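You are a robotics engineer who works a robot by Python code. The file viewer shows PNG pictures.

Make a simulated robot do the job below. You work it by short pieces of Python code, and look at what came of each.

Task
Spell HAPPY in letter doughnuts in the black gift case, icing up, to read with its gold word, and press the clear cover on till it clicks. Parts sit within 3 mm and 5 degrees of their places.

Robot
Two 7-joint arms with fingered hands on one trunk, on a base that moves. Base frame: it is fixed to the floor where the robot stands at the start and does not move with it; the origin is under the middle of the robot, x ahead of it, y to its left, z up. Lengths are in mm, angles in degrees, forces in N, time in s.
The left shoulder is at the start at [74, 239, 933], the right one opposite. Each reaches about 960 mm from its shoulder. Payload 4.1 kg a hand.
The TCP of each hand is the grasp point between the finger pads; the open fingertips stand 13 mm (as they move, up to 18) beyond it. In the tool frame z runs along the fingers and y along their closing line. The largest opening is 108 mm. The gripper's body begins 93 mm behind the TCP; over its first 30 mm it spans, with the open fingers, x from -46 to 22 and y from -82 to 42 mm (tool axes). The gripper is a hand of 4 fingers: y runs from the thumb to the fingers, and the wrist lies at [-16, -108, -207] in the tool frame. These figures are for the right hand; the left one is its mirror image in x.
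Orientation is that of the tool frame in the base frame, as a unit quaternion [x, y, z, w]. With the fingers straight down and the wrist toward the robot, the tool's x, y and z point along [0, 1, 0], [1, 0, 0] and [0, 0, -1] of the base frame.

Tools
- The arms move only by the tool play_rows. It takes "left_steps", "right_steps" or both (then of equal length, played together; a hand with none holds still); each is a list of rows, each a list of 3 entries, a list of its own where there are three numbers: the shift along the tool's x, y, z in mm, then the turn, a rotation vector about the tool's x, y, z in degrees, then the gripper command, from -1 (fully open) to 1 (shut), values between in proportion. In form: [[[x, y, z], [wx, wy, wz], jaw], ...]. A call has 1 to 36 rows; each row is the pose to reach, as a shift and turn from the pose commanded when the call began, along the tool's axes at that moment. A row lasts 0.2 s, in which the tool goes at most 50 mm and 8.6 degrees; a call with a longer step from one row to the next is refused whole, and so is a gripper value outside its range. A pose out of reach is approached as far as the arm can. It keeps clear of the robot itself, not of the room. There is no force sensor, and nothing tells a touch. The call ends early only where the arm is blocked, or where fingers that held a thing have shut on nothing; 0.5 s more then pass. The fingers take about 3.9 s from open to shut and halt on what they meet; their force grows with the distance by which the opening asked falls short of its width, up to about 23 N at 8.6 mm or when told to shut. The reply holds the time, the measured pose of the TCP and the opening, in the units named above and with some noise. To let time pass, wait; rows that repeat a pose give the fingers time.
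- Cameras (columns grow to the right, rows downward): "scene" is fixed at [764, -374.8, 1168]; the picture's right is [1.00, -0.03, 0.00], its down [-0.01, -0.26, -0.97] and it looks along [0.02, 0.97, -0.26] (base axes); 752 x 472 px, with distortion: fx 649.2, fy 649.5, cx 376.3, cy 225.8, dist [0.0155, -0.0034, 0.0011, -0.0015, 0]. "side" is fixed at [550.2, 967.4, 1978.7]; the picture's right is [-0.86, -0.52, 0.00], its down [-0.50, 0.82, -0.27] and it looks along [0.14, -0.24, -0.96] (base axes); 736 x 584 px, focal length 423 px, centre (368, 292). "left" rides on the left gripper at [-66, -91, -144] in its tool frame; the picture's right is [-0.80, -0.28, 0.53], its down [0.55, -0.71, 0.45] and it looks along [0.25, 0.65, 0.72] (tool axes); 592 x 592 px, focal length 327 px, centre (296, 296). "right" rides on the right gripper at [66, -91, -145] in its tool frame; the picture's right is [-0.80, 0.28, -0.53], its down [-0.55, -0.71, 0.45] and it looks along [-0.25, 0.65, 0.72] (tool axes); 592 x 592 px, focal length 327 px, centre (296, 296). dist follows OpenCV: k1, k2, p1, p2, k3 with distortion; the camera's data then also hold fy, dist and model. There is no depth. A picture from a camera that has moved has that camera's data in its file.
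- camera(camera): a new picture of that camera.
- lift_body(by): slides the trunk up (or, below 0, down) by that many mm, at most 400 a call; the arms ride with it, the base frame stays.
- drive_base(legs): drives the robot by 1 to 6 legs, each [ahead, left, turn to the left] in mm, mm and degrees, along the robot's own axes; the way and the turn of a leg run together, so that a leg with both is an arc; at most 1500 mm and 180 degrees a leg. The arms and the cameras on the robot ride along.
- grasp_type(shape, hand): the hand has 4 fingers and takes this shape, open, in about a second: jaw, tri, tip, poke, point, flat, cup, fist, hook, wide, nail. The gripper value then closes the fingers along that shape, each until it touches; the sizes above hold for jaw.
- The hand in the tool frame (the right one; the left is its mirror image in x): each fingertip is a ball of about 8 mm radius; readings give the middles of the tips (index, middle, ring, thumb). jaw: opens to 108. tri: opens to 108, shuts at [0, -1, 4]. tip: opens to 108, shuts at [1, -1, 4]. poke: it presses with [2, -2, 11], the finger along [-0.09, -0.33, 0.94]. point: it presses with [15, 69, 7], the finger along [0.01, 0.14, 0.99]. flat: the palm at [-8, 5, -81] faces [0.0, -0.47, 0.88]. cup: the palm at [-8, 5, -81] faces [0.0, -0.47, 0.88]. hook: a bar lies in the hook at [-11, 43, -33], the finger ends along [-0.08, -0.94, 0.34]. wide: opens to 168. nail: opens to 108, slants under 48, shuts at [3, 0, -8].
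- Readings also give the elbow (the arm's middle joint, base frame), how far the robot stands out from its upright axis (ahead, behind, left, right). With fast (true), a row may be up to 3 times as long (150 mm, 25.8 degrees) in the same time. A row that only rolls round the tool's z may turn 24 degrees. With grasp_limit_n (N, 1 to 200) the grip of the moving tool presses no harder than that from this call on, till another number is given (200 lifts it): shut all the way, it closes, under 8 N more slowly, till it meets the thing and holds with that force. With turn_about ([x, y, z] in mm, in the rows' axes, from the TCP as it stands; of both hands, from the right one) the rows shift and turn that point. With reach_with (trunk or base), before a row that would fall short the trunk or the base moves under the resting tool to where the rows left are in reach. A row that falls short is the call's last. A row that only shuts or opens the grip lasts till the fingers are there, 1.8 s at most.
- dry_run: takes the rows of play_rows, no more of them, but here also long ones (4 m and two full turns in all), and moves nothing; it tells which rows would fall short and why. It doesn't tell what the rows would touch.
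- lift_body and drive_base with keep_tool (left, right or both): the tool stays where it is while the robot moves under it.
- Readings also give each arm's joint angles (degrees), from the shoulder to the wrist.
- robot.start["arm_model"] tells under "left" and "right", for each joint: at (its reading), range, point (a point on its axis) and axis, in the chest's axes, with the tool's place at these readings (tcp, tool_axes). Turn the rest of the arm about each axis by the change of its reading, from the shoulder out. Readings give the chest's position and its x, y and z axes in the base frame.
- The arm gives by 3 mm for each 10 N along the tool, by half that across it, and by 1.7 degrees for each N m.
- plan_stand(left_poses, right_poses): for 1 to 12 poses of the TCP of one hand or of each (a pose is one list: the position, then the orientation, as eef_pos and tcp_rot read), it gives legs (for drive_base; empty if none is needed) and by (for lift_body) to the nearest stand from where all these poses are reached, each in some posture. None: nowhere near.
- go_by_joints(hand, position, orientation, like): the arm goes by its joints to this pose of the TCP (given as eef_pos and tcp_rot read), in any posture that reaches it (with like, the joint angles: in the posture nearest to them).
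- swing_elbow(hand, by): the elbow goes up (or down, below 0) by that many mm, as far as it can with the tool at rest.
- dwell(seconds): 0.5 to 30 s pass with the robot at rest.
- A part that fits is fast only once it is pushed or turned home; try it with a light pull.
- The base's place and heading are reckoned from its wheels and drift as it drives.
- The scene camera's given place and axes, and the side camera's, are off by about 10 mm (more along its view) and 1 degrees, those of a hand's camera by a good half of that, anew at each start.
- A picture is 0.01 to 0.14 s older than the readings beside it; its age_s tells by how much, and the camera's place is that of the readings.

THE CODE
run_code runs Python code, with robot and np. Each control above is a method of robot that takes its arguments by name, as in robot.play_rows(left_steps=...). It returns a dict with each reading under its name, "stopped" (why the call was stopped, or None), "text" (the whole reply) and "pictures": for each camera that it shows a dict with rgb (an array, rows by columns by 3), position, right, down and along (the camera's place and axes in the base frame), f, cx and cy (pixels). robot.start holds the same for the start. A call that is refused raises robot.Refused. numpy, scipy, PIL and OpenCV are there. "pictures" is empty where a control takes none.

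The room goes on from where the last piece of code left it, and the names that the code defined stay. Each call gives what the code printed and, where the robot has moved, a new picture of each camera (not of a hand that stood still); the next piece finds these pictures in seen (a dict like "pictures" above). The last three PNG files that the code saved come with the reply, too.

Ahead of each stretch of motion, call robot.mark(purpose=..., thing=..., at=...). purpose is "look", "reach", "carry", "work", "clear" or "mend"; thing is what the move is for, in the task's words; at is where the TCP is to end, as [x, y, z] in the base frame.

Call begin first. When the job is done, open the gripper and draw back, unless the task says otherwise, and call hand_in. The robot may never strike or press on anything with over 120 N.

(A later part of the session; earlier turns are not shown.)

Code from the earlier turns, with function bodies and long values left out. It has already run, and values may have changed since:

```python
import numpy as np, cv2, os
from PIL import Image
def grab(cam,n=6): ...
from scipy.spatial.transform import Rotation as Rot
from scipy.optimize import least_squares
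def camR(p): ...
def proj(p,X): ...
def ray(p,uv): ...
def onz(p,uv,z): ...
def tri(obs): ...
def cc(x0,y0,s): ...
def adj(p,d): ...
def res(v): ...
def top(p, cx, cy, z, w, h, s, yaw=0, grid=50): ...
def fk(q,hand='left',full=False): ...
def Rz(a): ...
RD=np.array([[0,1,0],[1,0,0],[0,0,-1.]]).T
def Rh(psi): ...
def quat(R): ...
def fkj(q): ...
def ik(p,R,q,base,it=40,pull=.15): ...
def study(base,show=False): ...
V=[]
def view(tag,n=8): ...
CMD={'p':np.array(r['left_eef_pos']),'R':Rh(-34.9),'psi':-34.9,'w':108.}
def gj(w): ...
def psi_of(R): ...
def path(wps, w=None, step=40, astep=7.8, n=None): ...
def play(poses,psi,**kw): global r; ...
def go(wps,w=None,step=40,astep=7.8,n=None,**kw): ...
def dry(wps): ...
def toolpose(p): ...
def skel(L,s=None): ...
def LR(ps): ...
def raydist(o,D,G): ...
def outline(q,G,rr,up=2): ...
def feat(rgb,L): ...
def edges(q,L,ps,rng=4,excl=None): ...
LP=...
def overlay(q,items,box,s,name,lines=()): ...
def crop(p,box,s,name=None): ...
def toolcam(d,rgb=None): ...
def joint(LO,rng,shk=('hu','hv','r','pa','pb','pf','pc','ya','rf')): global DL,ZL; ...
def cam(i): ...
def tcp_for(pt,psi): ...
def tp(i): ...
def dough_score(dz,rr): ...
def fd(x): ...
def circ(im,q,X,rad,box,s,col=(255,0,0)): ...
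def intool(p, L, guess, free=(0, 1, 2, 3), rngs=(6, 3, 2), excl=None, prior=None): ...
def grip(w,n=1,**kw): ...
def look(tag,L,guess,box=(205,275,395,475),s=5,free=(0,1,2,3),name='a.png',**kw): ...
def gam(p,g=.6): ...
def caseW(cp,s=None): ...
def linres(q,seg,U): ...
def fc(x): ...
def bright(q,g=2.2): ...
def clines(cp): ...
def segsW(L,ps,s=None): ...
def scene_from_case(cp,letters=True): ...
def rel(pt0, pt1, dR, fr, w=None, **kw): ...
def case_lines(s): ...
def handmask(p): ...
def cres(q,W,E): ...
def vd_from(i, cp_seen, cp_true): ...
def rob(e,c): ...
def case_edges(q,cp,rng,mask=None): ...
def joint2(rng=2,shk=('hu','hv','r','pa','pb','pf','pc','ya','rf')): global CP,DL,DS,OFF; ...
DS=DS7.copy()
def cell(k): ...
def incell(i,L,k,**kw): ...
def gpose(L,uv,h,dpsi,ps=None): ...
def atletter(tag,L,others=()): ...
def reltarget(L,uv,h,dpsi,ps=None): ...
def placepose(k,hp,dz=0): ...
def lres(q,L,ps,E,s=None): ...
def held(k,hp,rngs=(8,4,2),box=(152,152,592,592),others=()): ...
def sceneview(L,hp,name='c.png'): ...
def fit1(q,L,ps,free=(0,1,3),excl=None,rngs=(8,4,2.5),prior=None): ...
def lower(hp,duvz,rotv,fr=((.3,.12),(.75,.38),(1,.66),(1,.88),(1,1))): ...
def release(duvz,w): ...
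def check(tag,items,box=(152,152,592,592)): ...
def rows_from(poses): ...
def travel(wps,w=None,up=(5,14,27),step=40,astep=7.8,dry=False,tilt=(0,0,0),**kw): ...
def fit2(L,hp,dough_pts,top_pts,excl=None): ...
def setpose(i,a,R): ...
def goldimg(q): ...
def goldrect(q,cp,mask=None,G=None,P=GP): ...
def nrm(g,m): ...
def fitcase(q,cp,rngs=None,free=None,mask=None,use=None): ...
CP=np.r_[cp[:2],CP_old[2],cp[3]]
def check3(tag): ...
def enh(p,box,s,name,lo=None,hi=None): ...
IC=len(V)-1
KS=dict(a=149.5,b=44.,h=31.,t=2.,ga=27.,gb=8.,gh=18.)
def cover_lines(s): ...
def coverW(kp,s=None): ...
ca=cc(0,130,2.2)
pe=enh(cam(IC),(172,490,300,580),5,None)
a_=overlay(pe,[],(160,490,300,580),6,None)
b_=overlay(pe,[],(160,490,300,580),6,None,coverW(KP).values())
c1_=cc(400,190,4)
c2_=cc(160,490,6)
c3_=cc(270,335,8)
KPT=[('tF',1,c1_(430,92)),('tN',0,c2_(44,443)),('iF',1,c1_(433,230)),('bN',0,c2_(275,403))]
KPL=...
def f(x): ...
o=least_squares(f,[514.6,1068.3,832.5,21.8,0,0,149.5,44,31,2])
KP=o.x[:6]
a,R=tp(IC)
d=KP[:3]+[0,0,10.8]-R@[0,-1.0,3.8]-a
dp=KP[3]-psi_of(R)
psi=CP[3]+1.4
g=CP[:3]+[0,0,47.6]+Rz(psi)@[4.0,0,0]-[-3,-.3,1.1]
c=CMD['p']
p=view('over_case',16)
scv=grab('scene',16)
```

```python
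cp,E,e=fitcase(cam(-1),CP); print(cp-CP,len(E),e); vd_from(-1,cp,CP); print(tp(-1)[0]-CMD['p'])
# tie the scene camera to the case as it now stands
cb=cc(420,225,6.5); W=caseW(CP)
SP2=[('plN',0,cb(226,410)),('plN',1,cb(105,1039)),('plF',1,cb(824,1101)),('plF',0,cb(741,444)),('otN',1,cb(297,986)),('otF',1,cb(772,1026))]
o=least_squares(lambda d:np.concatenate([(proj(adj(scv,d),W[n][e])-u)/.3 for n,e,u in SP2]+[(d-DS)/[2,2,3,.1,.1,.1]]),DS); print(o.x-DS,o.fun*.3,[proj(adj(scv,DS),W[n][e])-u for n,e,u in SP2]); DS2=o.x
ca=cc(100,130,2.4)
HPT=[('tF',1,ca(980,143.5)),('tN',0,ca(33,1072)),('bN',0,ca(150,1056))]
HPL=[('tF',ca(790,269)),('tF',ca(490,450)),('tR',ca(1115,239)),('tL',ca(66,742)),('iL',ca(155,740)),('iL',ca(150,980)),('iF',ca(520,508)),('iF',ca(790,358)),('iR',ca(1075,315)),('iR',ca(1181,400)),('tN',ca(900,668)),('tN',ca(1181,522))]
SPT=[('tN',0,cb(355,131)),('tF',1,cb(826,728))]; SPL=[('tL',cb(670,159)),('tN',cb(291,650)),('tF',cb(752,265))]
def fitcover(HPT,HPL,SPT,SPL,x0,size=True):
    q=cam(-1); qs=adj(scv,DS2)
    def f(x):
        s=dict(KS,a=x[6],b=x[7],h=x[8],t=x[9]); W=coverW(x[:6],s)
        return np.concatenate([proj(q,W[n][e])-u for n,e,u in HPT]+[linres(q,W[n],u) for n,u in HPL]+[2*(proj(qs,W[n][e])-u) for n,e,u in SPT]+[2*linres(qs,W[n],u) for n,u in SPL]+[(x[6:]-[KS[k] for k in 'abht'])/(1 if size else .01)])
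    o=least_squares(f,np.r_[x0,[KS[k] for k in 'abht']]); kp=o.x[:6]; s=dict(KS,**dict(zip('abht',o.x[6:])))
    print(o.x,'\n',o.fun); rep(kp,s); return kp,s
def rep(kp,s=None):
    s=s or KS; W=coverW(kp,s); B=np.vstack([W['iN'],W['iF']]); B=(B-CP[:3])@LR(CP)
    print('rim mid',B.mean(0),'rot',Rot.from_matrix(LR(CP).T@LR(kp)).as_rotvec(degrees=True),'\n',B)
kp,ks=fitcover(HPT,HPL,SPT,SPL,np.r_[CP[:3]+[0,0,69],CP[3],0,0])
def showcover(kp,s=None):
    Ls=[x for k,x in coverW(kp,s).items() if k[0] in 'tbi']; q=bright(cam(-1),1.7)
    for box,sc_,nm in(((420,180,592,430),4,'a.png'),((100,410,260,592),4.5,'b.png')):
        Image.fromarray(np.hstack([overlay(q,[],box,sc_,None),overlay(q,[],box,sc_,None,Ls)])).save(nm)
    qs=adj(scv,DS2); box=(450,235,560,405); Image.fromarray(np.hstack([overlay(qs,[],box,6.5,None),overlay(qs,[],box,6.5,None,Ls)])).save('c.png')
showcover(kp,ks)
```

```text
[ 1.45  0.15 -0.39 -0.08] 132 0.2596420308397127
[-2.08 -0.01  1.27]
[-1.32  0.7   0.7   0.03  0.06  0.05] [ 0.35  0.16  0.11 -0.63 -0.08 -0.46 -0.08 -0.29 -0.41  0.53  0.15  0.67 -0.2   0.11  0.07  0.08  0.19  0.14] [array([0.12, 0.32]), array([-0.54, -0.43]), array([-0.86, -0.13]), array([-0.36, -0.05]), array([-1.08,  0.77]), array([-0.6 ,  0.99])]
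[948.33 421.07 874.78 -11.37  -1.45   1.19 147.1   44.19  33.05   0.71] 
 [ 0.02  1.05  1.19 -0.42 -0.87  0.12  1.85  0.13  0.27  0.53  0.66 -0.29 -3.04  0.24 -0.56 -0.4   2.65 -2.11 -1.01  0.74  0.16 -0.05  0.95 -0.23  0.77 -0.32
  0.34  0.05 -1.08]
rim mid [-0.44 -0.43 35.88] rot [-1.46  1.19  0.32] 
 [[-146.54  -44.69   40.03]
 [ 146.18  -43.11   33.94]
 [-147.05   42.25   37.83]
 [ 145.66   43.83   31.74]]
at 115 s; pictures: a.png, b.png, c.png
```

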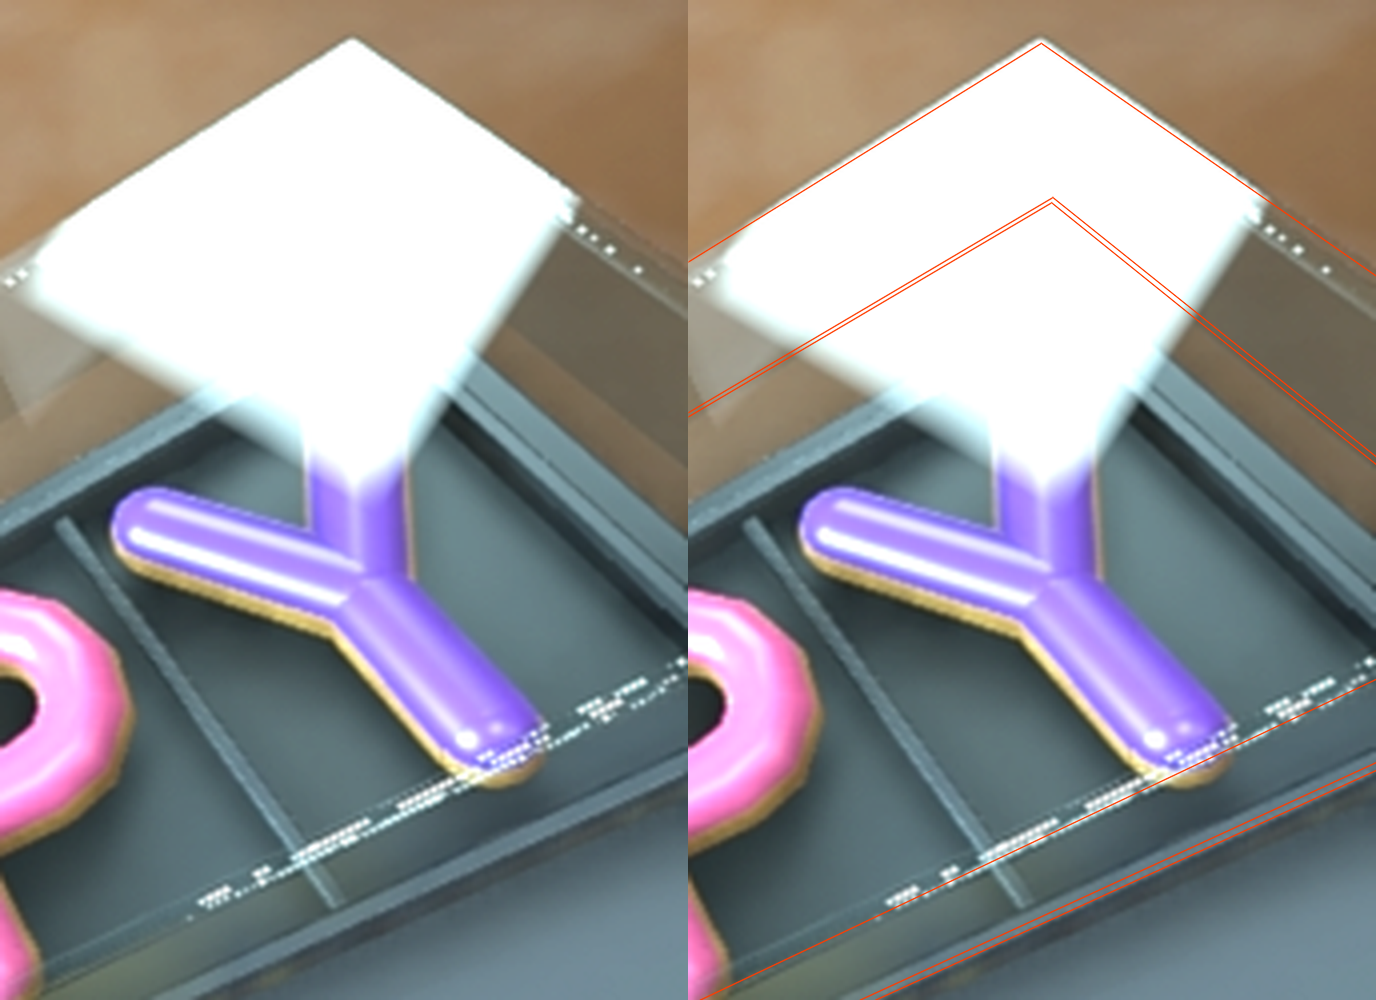

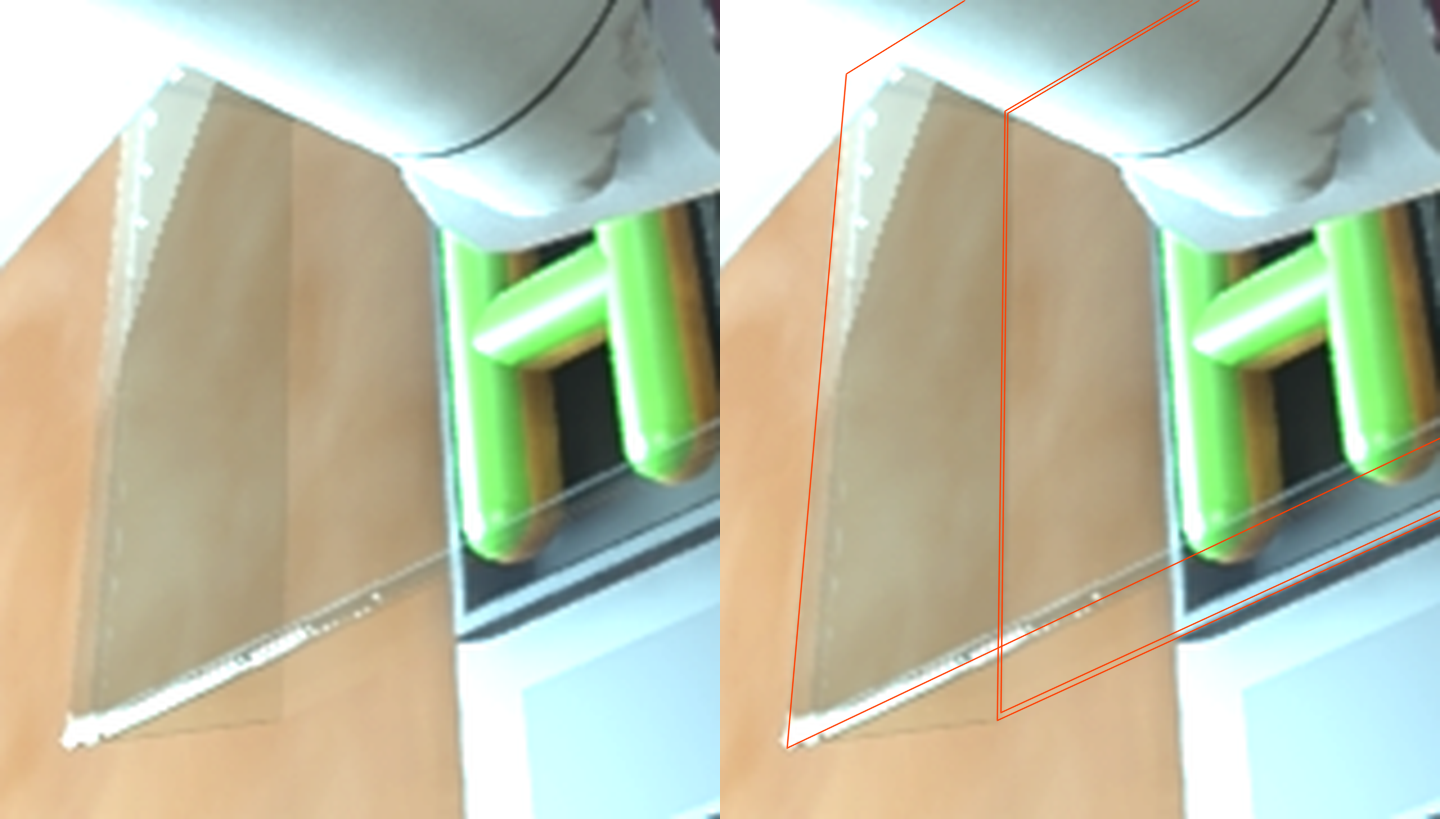

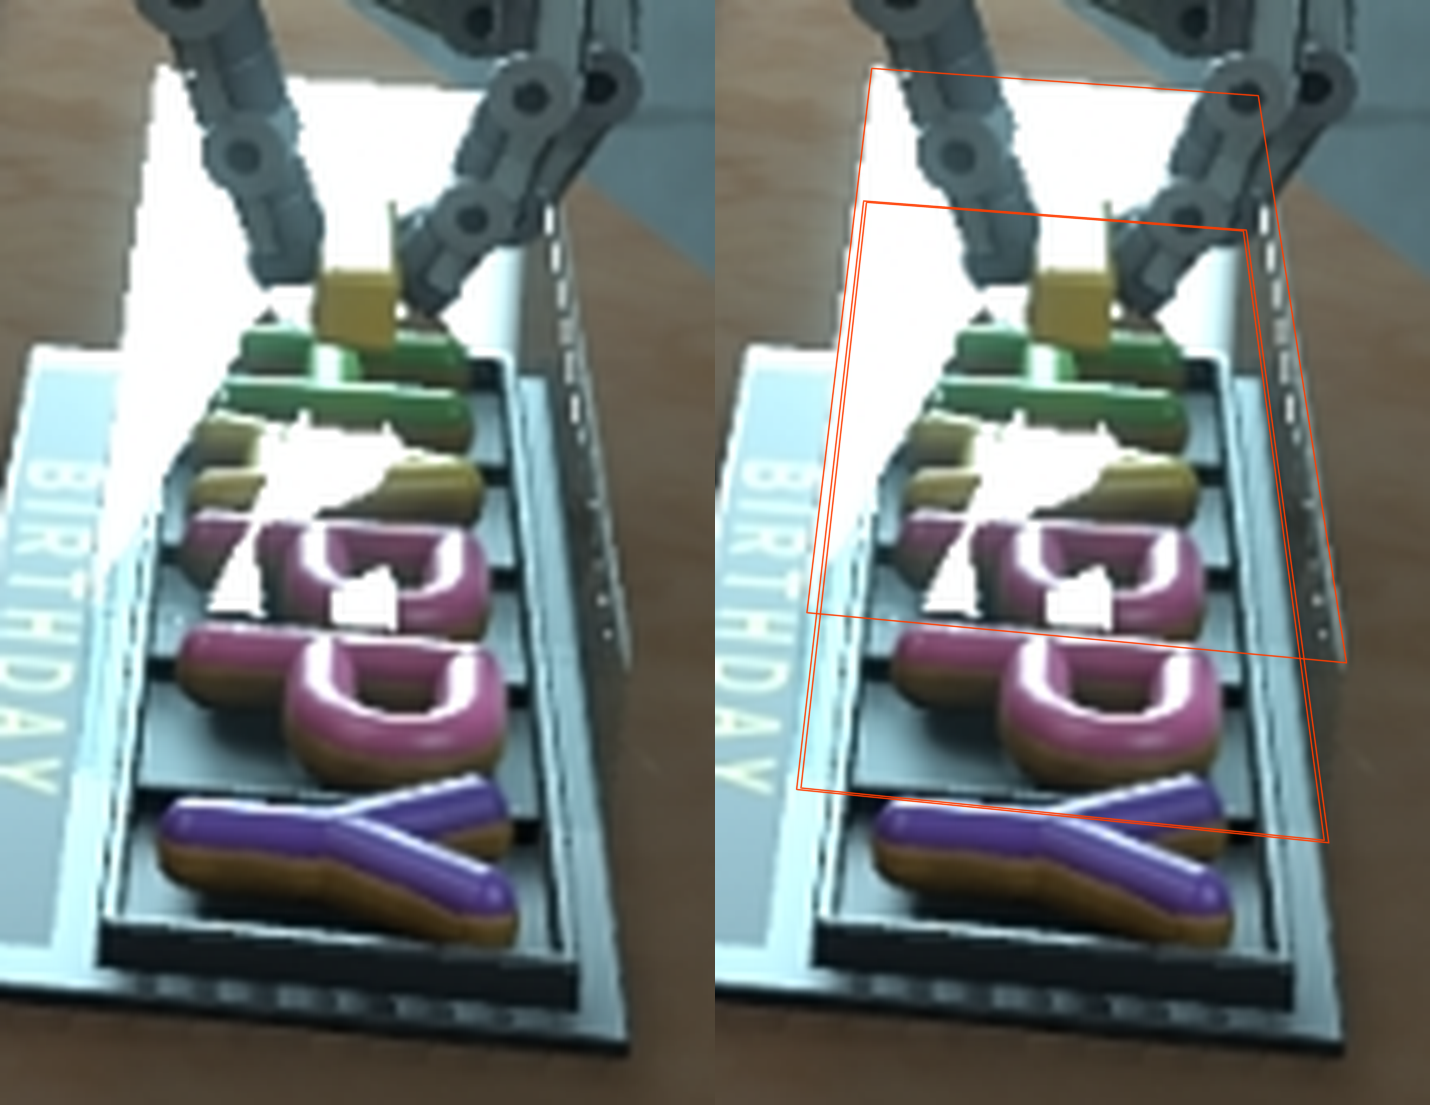

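```python
ca=cc(420,180,4); c2_=cc(100,410,4.5)
HPT=[('tF',1,ca(353,40)),('tN',0,c2_(65,747)),('iN',0,c2_(283,720))]
HPL=[('tR',ca(688,272)),('iR',ca(510,330)),('iR',ca(688,466)),('tF',ca(0,258)),('iF',ca(20,420)),('tN',ca(190,920)),('tN',ca(620,716)),('tL',c2_(122,130)),('tL',c2_(85,560)),('iL',c2_(293,130)),('iL',c2_(286,600)),('tN',c2_(450,572)),('tF',cc(100,130,2.4)(490,450)),('iF',cc(100,130,2.4)(520,508))]
KS['t']=2.
kp,ks=fitcover(HPT,HPL,SPT,SPL,kp)
fitcover(HPT,HPL,[],[],kp,size=False)
print(sorted(os.listdir('pics'))[-12:])
qs=adj(scv,DS2); Ls=[x for k,x in coverW(kp,ks).items() if k[0] in 'tb']
e1=enh(qs,(532,325,560,375),14,None); e2=enh(qs,(455,315,483,365),14,None)
Image.fromarray(np.hstack([overlay(e2,[],(455,315,483,365),13,None),overlay(e2,[],(455,315,483,365),13,None,Ls),overlay(e1,[],(532,325,560,375),13,None),overlay(e1,[],(532,325,560,375),13,None,Ls)])).save('c.png')
```

```text
[948.25 421.   874.93 -11.4   -1.75   1.16 146.99  44.43  33.54   0.8 ] 
 [-0.04  0.77  0.18  0.74  0.11 -1.17  0.53 -1.33  0.08 -0.79  2.52  0.32  0.24 -0.22  0.36  0.28  0.2   0.72  0.24 -3.61 -1.31  0.42  0.35 -0.03  0.75 -0.95
  1.02 -0.42  0.58  0.54 -1.2 ]
rim mid [-0.35 -0.69 35.54] rot [-1.75  1.15  0.3 ] 
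 [[-146.27  -45.01   39.83]
 [ 146.06  -43.57   33.92]
 [-146.75   42.2    37.16]
 [ 145.57   43.64   31.26]]
[947.66 422.61 875.91 -11.46  -1.44   0.43 147.41  43.85  33.     2.  ] 
 [-0.01 -0.66 -0.33  1.96  0.53 -3.48 -0.43 -0.63  1.07 -0.32  1.58  0.25  0.41  0.54  0.87  0.34 -0.11  0.03 -0.24 -5.18 -0.01  0.09 -0.04 -0.14]
rim mid [-1.37 -1.39 37.06] rot [-1.44  0.43  0.24] 
 [[-146.6   -43.81   39.2 ]
 [ 144.21  -42.64   37.02]
 [-146.96   39.86   37.1 ]
 [ 143.86   41.04   34.92]]
['653_scene.json', '653_scene.png', '654_scene.json', '654_scene.png', '655_left.json', '655_left.png', '655_right.json', '655_right.png', '655_scene.json', '655_scene.png', '655_side.json', '655_side.png']
at 115 s; pictures: c.png
```

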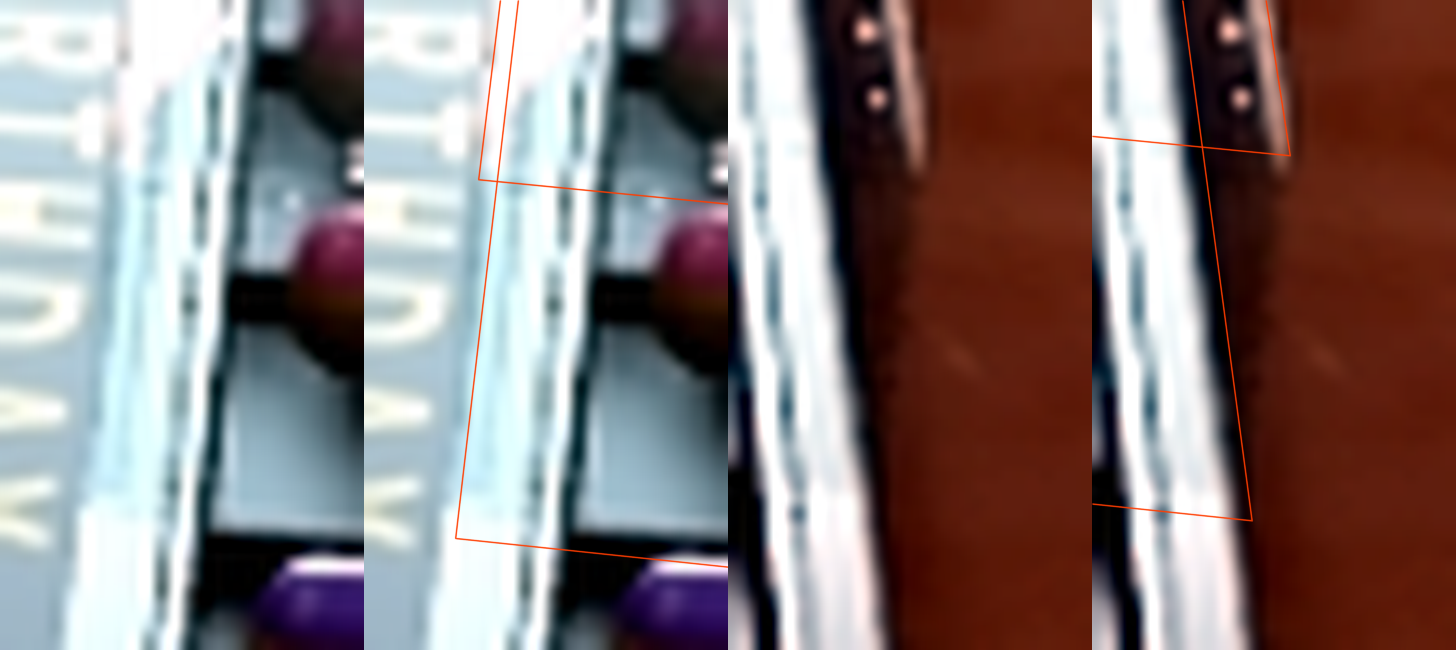

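```python
Image.fromarray(bright(cam(-1),1.7)['rgb']).resize((1184,1184),Image.LANCZOS).save('a.png')
Image.fromarray(scv['rgb']).resize((1504,944),Image.LANCZOS).save('b.png')
sd=grab('side',6); Image.fromarray(sd['rgb']).resize((1472,1168),Image.LANCZOS).save('c.png')
```

```text
at 115 s; pictures: a.png, b.png, c.png
```

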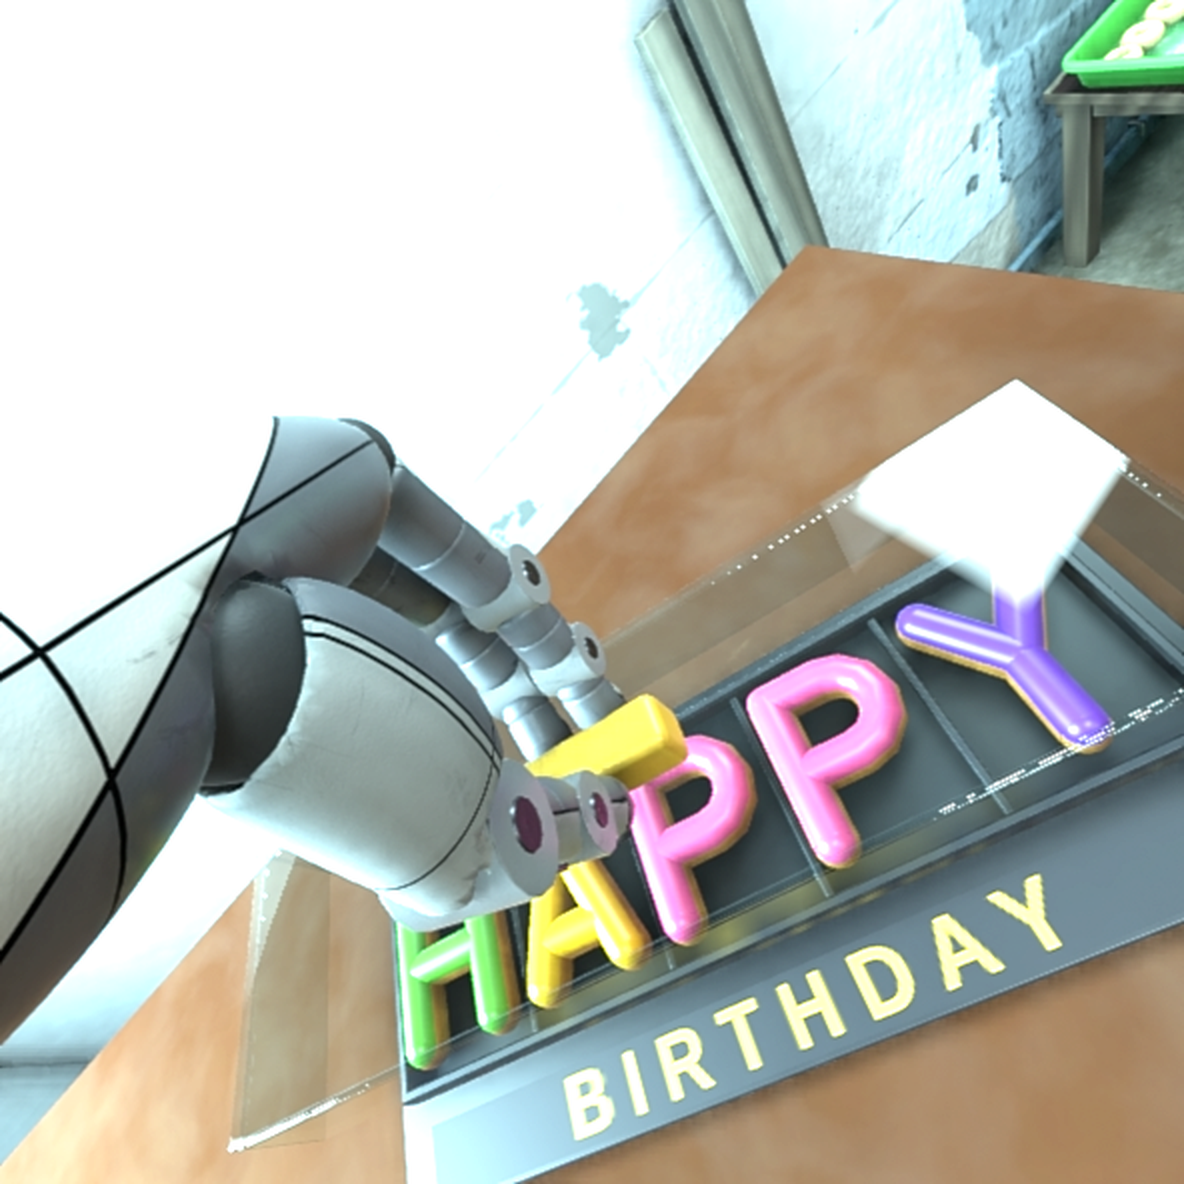

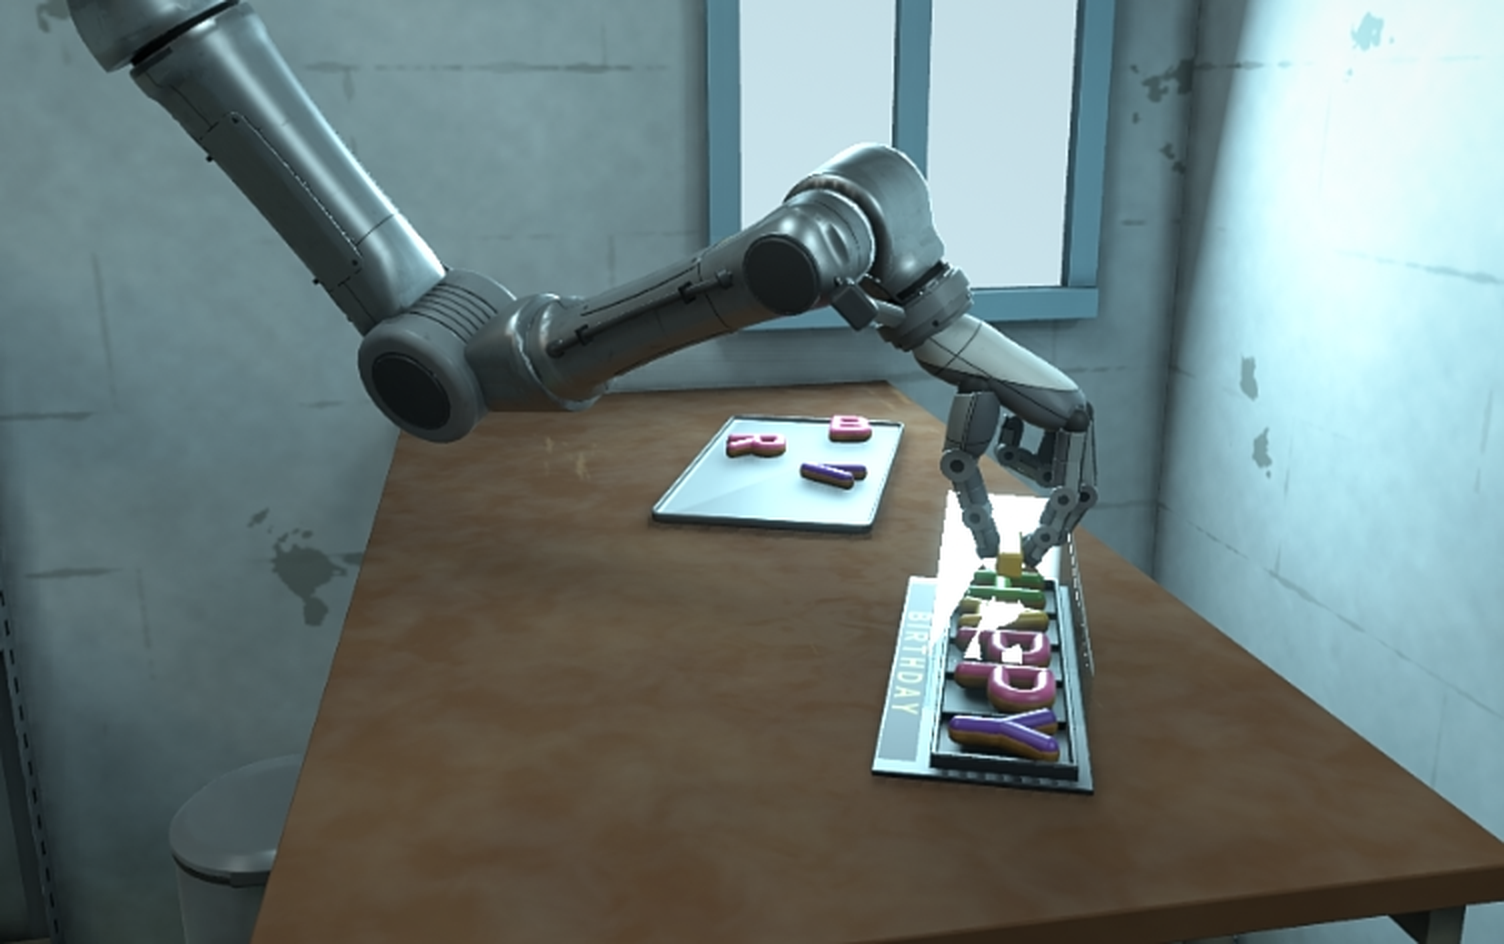

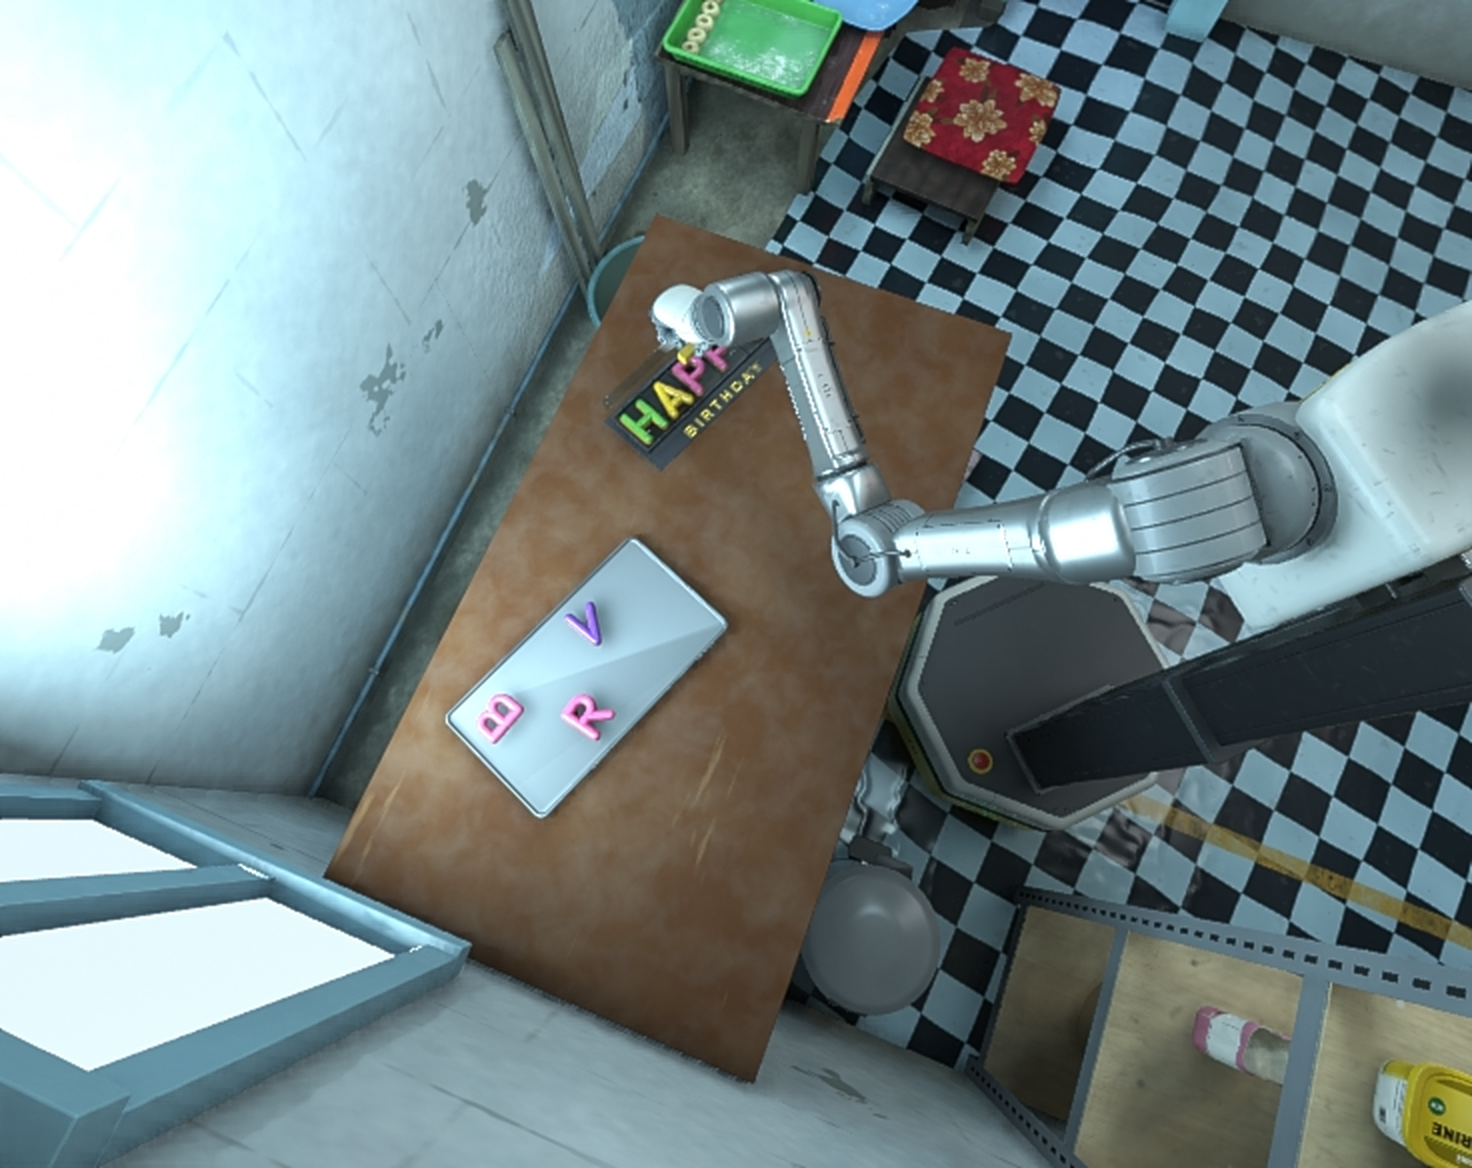

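```python
W=coverW(kp,ks); X=np.vstack([W['iN'],W['iF']]).mean(0)
hpC=(tp(-1)[1]@RD.T).T@(X-tp(-1)[0]); print(hpC)
robot.mark(purpose='carry',thing='clear cover',at=[955,420,852])
lower(hpC,(0.8,1.0,-24),(1.5,-0.8,-0.3))
p=view('cover_low',12); p['cmd']=dict(CMD)
scv0=scv; scv=grab('scene',16)
cp,E,e=fitcase(cam(-1),CP); print(cp-CP,len(E),e); vd_from(-1,cp,CP)
kp1,ks1=fitcover(HPT,HPL,[],[],kp+[0,0,-24,0,1.5,-.8],size=False)
showcover(kp1,ks1)
```

```text
[ -5.45   0.17 -48.24]
rows 5 stopped None pos [952.0, 420.2, 866.0] err [-2.68 -0.8   1.51] [ 0.    0.1  -0.11] w 7.9 
 tips [[-8.8, 8.8, 3.5], [10.1, 9.8, 4.7], [27.1, -4.6, -70.8], [-0.3, -17.7, 3.7]] q [16.9, 23.2, 4.0, 91.3, 7.0, -73.6, 26.0] chest [151.3, 399.7, 1302.3]
[ 0.64 -0.51  1.29  0.05] 114 0.24393281125473
[947.57 422.39 851.79 -11.78   0.04  -0.17 147.41  43.85  33.     2.  ] 
 [-0.01 -0.66 -0.33  1.96  0.53 -3.48 -0.43 -0.63  1.07 -0.32  1.58  0.25  0.41  0.54  0.87  0.34 -0.11  0.03 -0.24 -5.18 -0.01  0.09 -0.04 -0.14]
rim mid [-0.8  -0.58 12.92] rot [ 0.04 -0.17 -0.08] 
 [[-146.27  -42.23   12.46]
 [ 144.56  -42.63   13.33]
 [-146.16   41.47   12.52]
 [ 144.67   41.07   13.38]]
at 116 s; pictures: scene, left, side, a.png, b.png, c.png
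```

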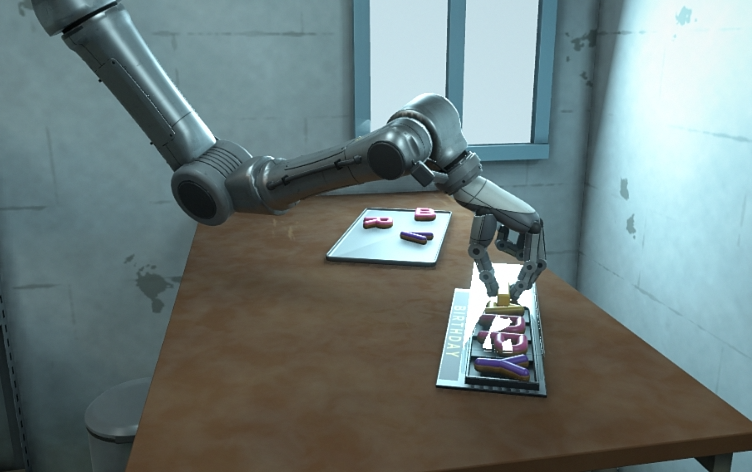

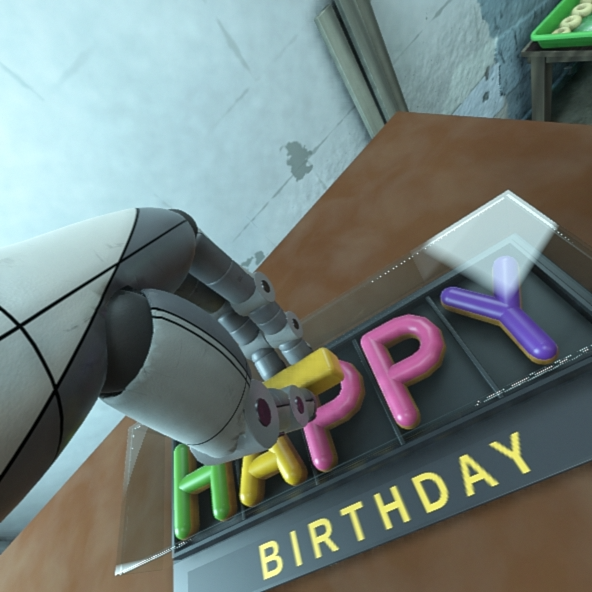

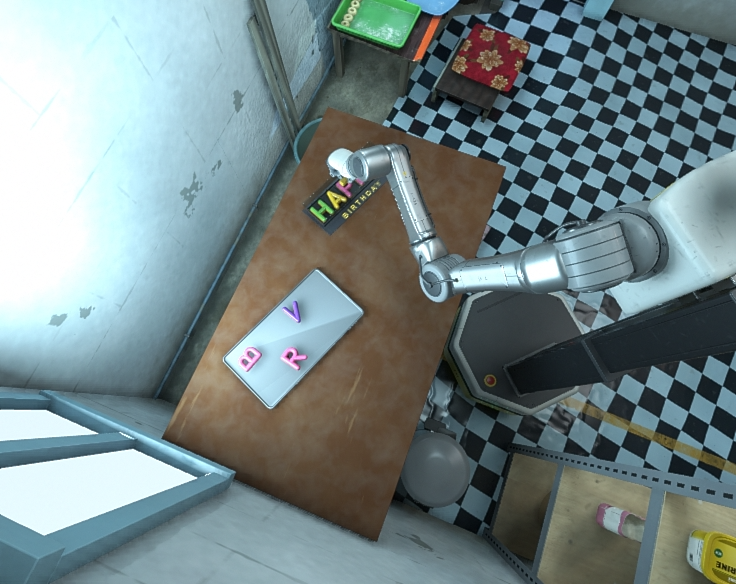

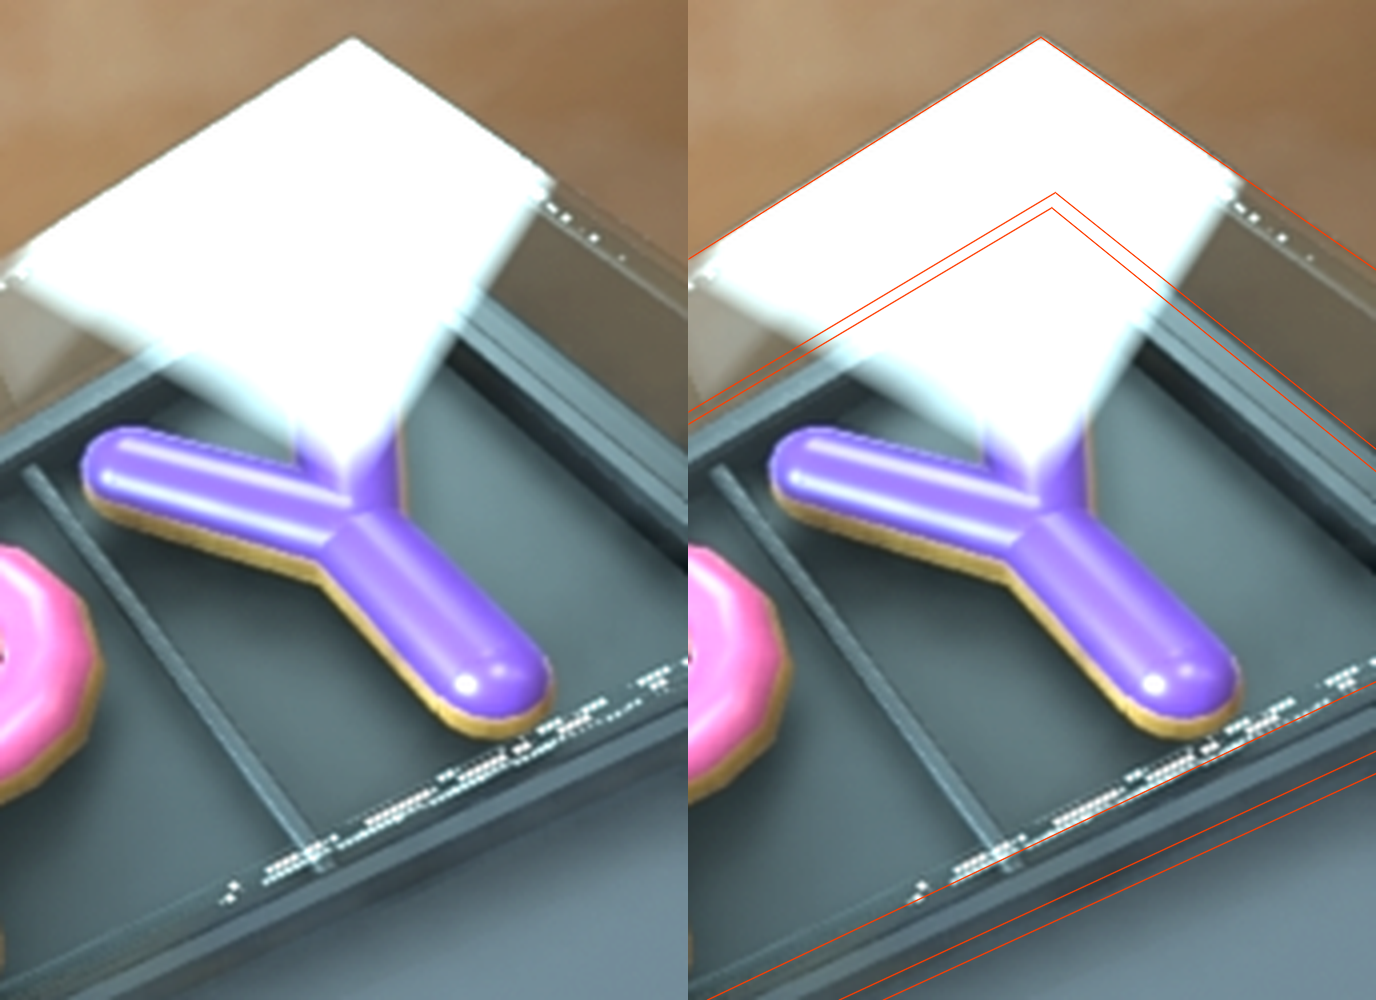

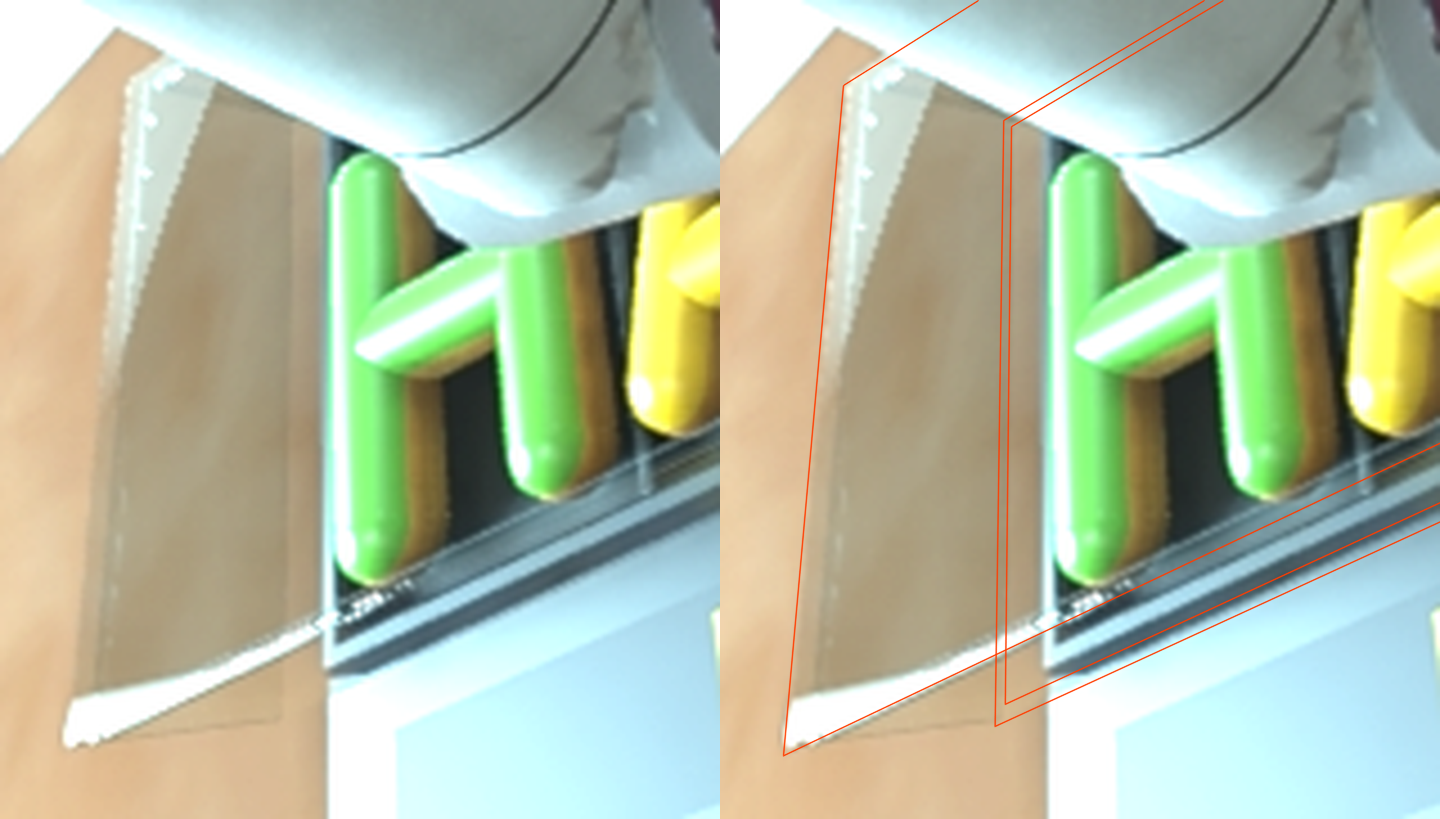

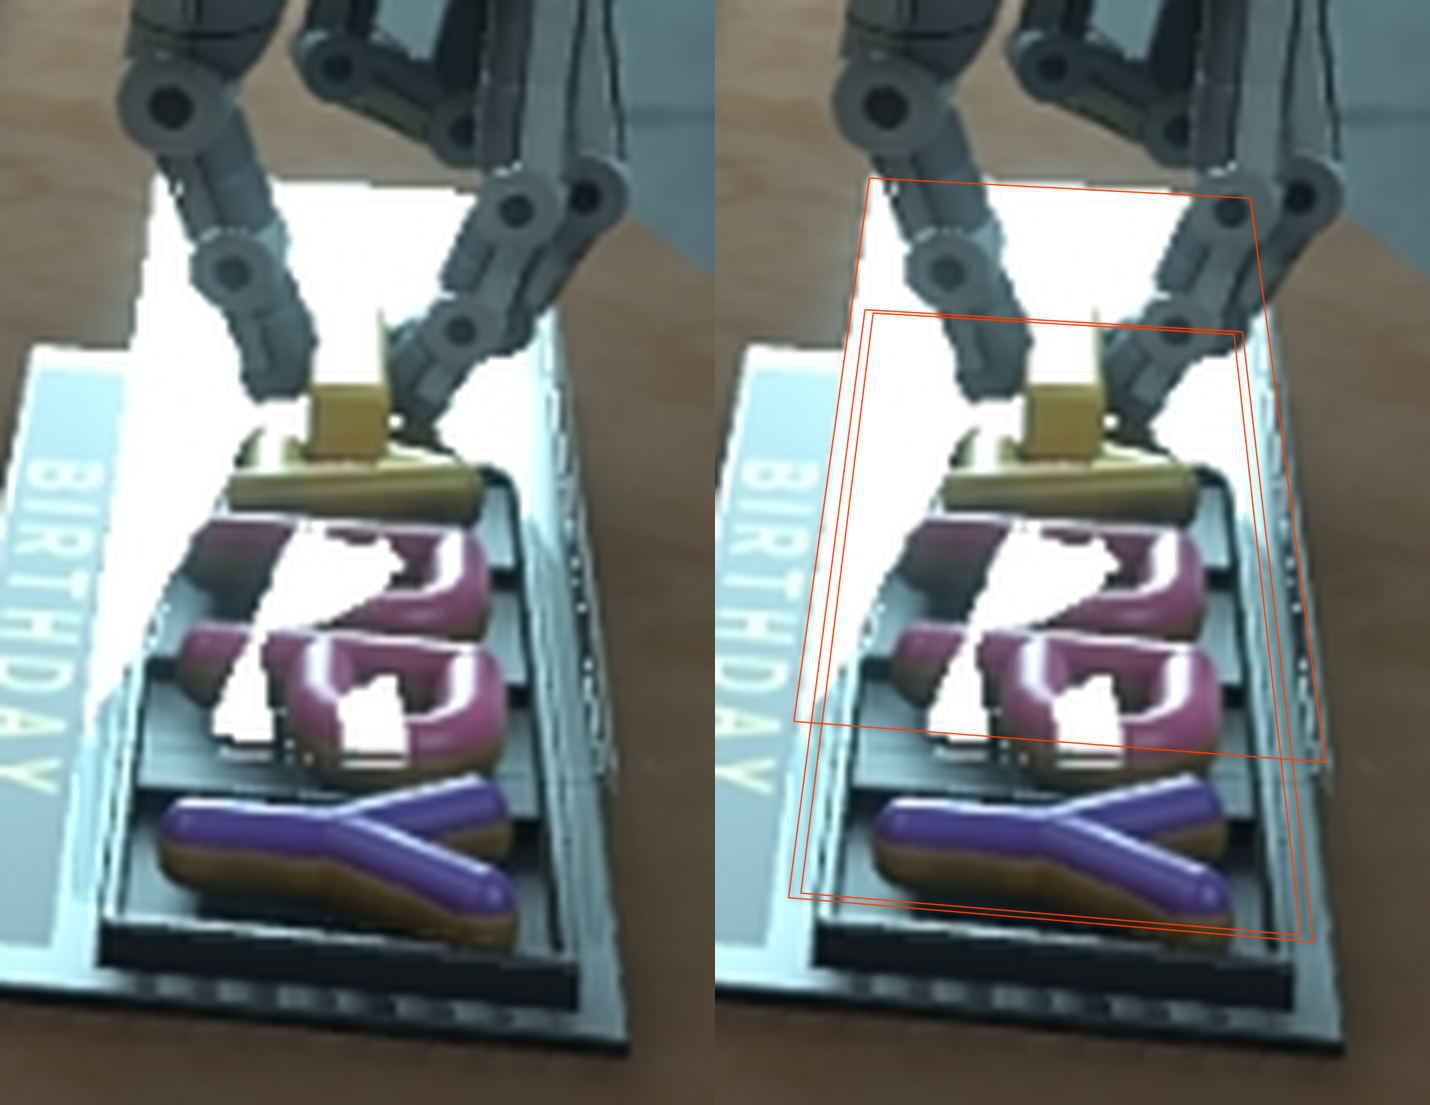

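```python
scv=grab('scene',40); qs=adj(scv,DS2)
box=(455,335,555,400)
g=np.clip((scv['rgb'].astype(float)/255)**0.6*330-40,0,255).astype(np.uint8)
q2=dict(qs,rgb=g)
Ls=[x for k,x in coverW(kp1,ks1).items() if k[0] in 'tb']
Image.fromarray(np.vstack([overlay(q2,[],box,11,None),overlay(q2,[],box,11,None,Ls+clines(CP))])).save('c.png')
hq=grab('left',30); q=dict(cam(-1),rgb=hq['rgb'])
box=(440,180,592,330)
g=np.clip((hq['rgb'].astype(float)/255)**0.7*400-70,0,255).astype(np.uint8); q2=dict(q,rgb=g)
Image.fromarray(np.hstack([overlay(q,[],box,5,None),overlay(q,[],box,5,None,Ls+clines(CP))])).save('a.png')
box=(150,500,260,592)
Image.fromarray(np.hstack([overlay(q2,[],box,7,None),overlay(q2,[],box,7,None,Ls+clines(CP))])).save('b.png')
```

```text
at 116 s; pictures: c.png, a.png, b.png
```

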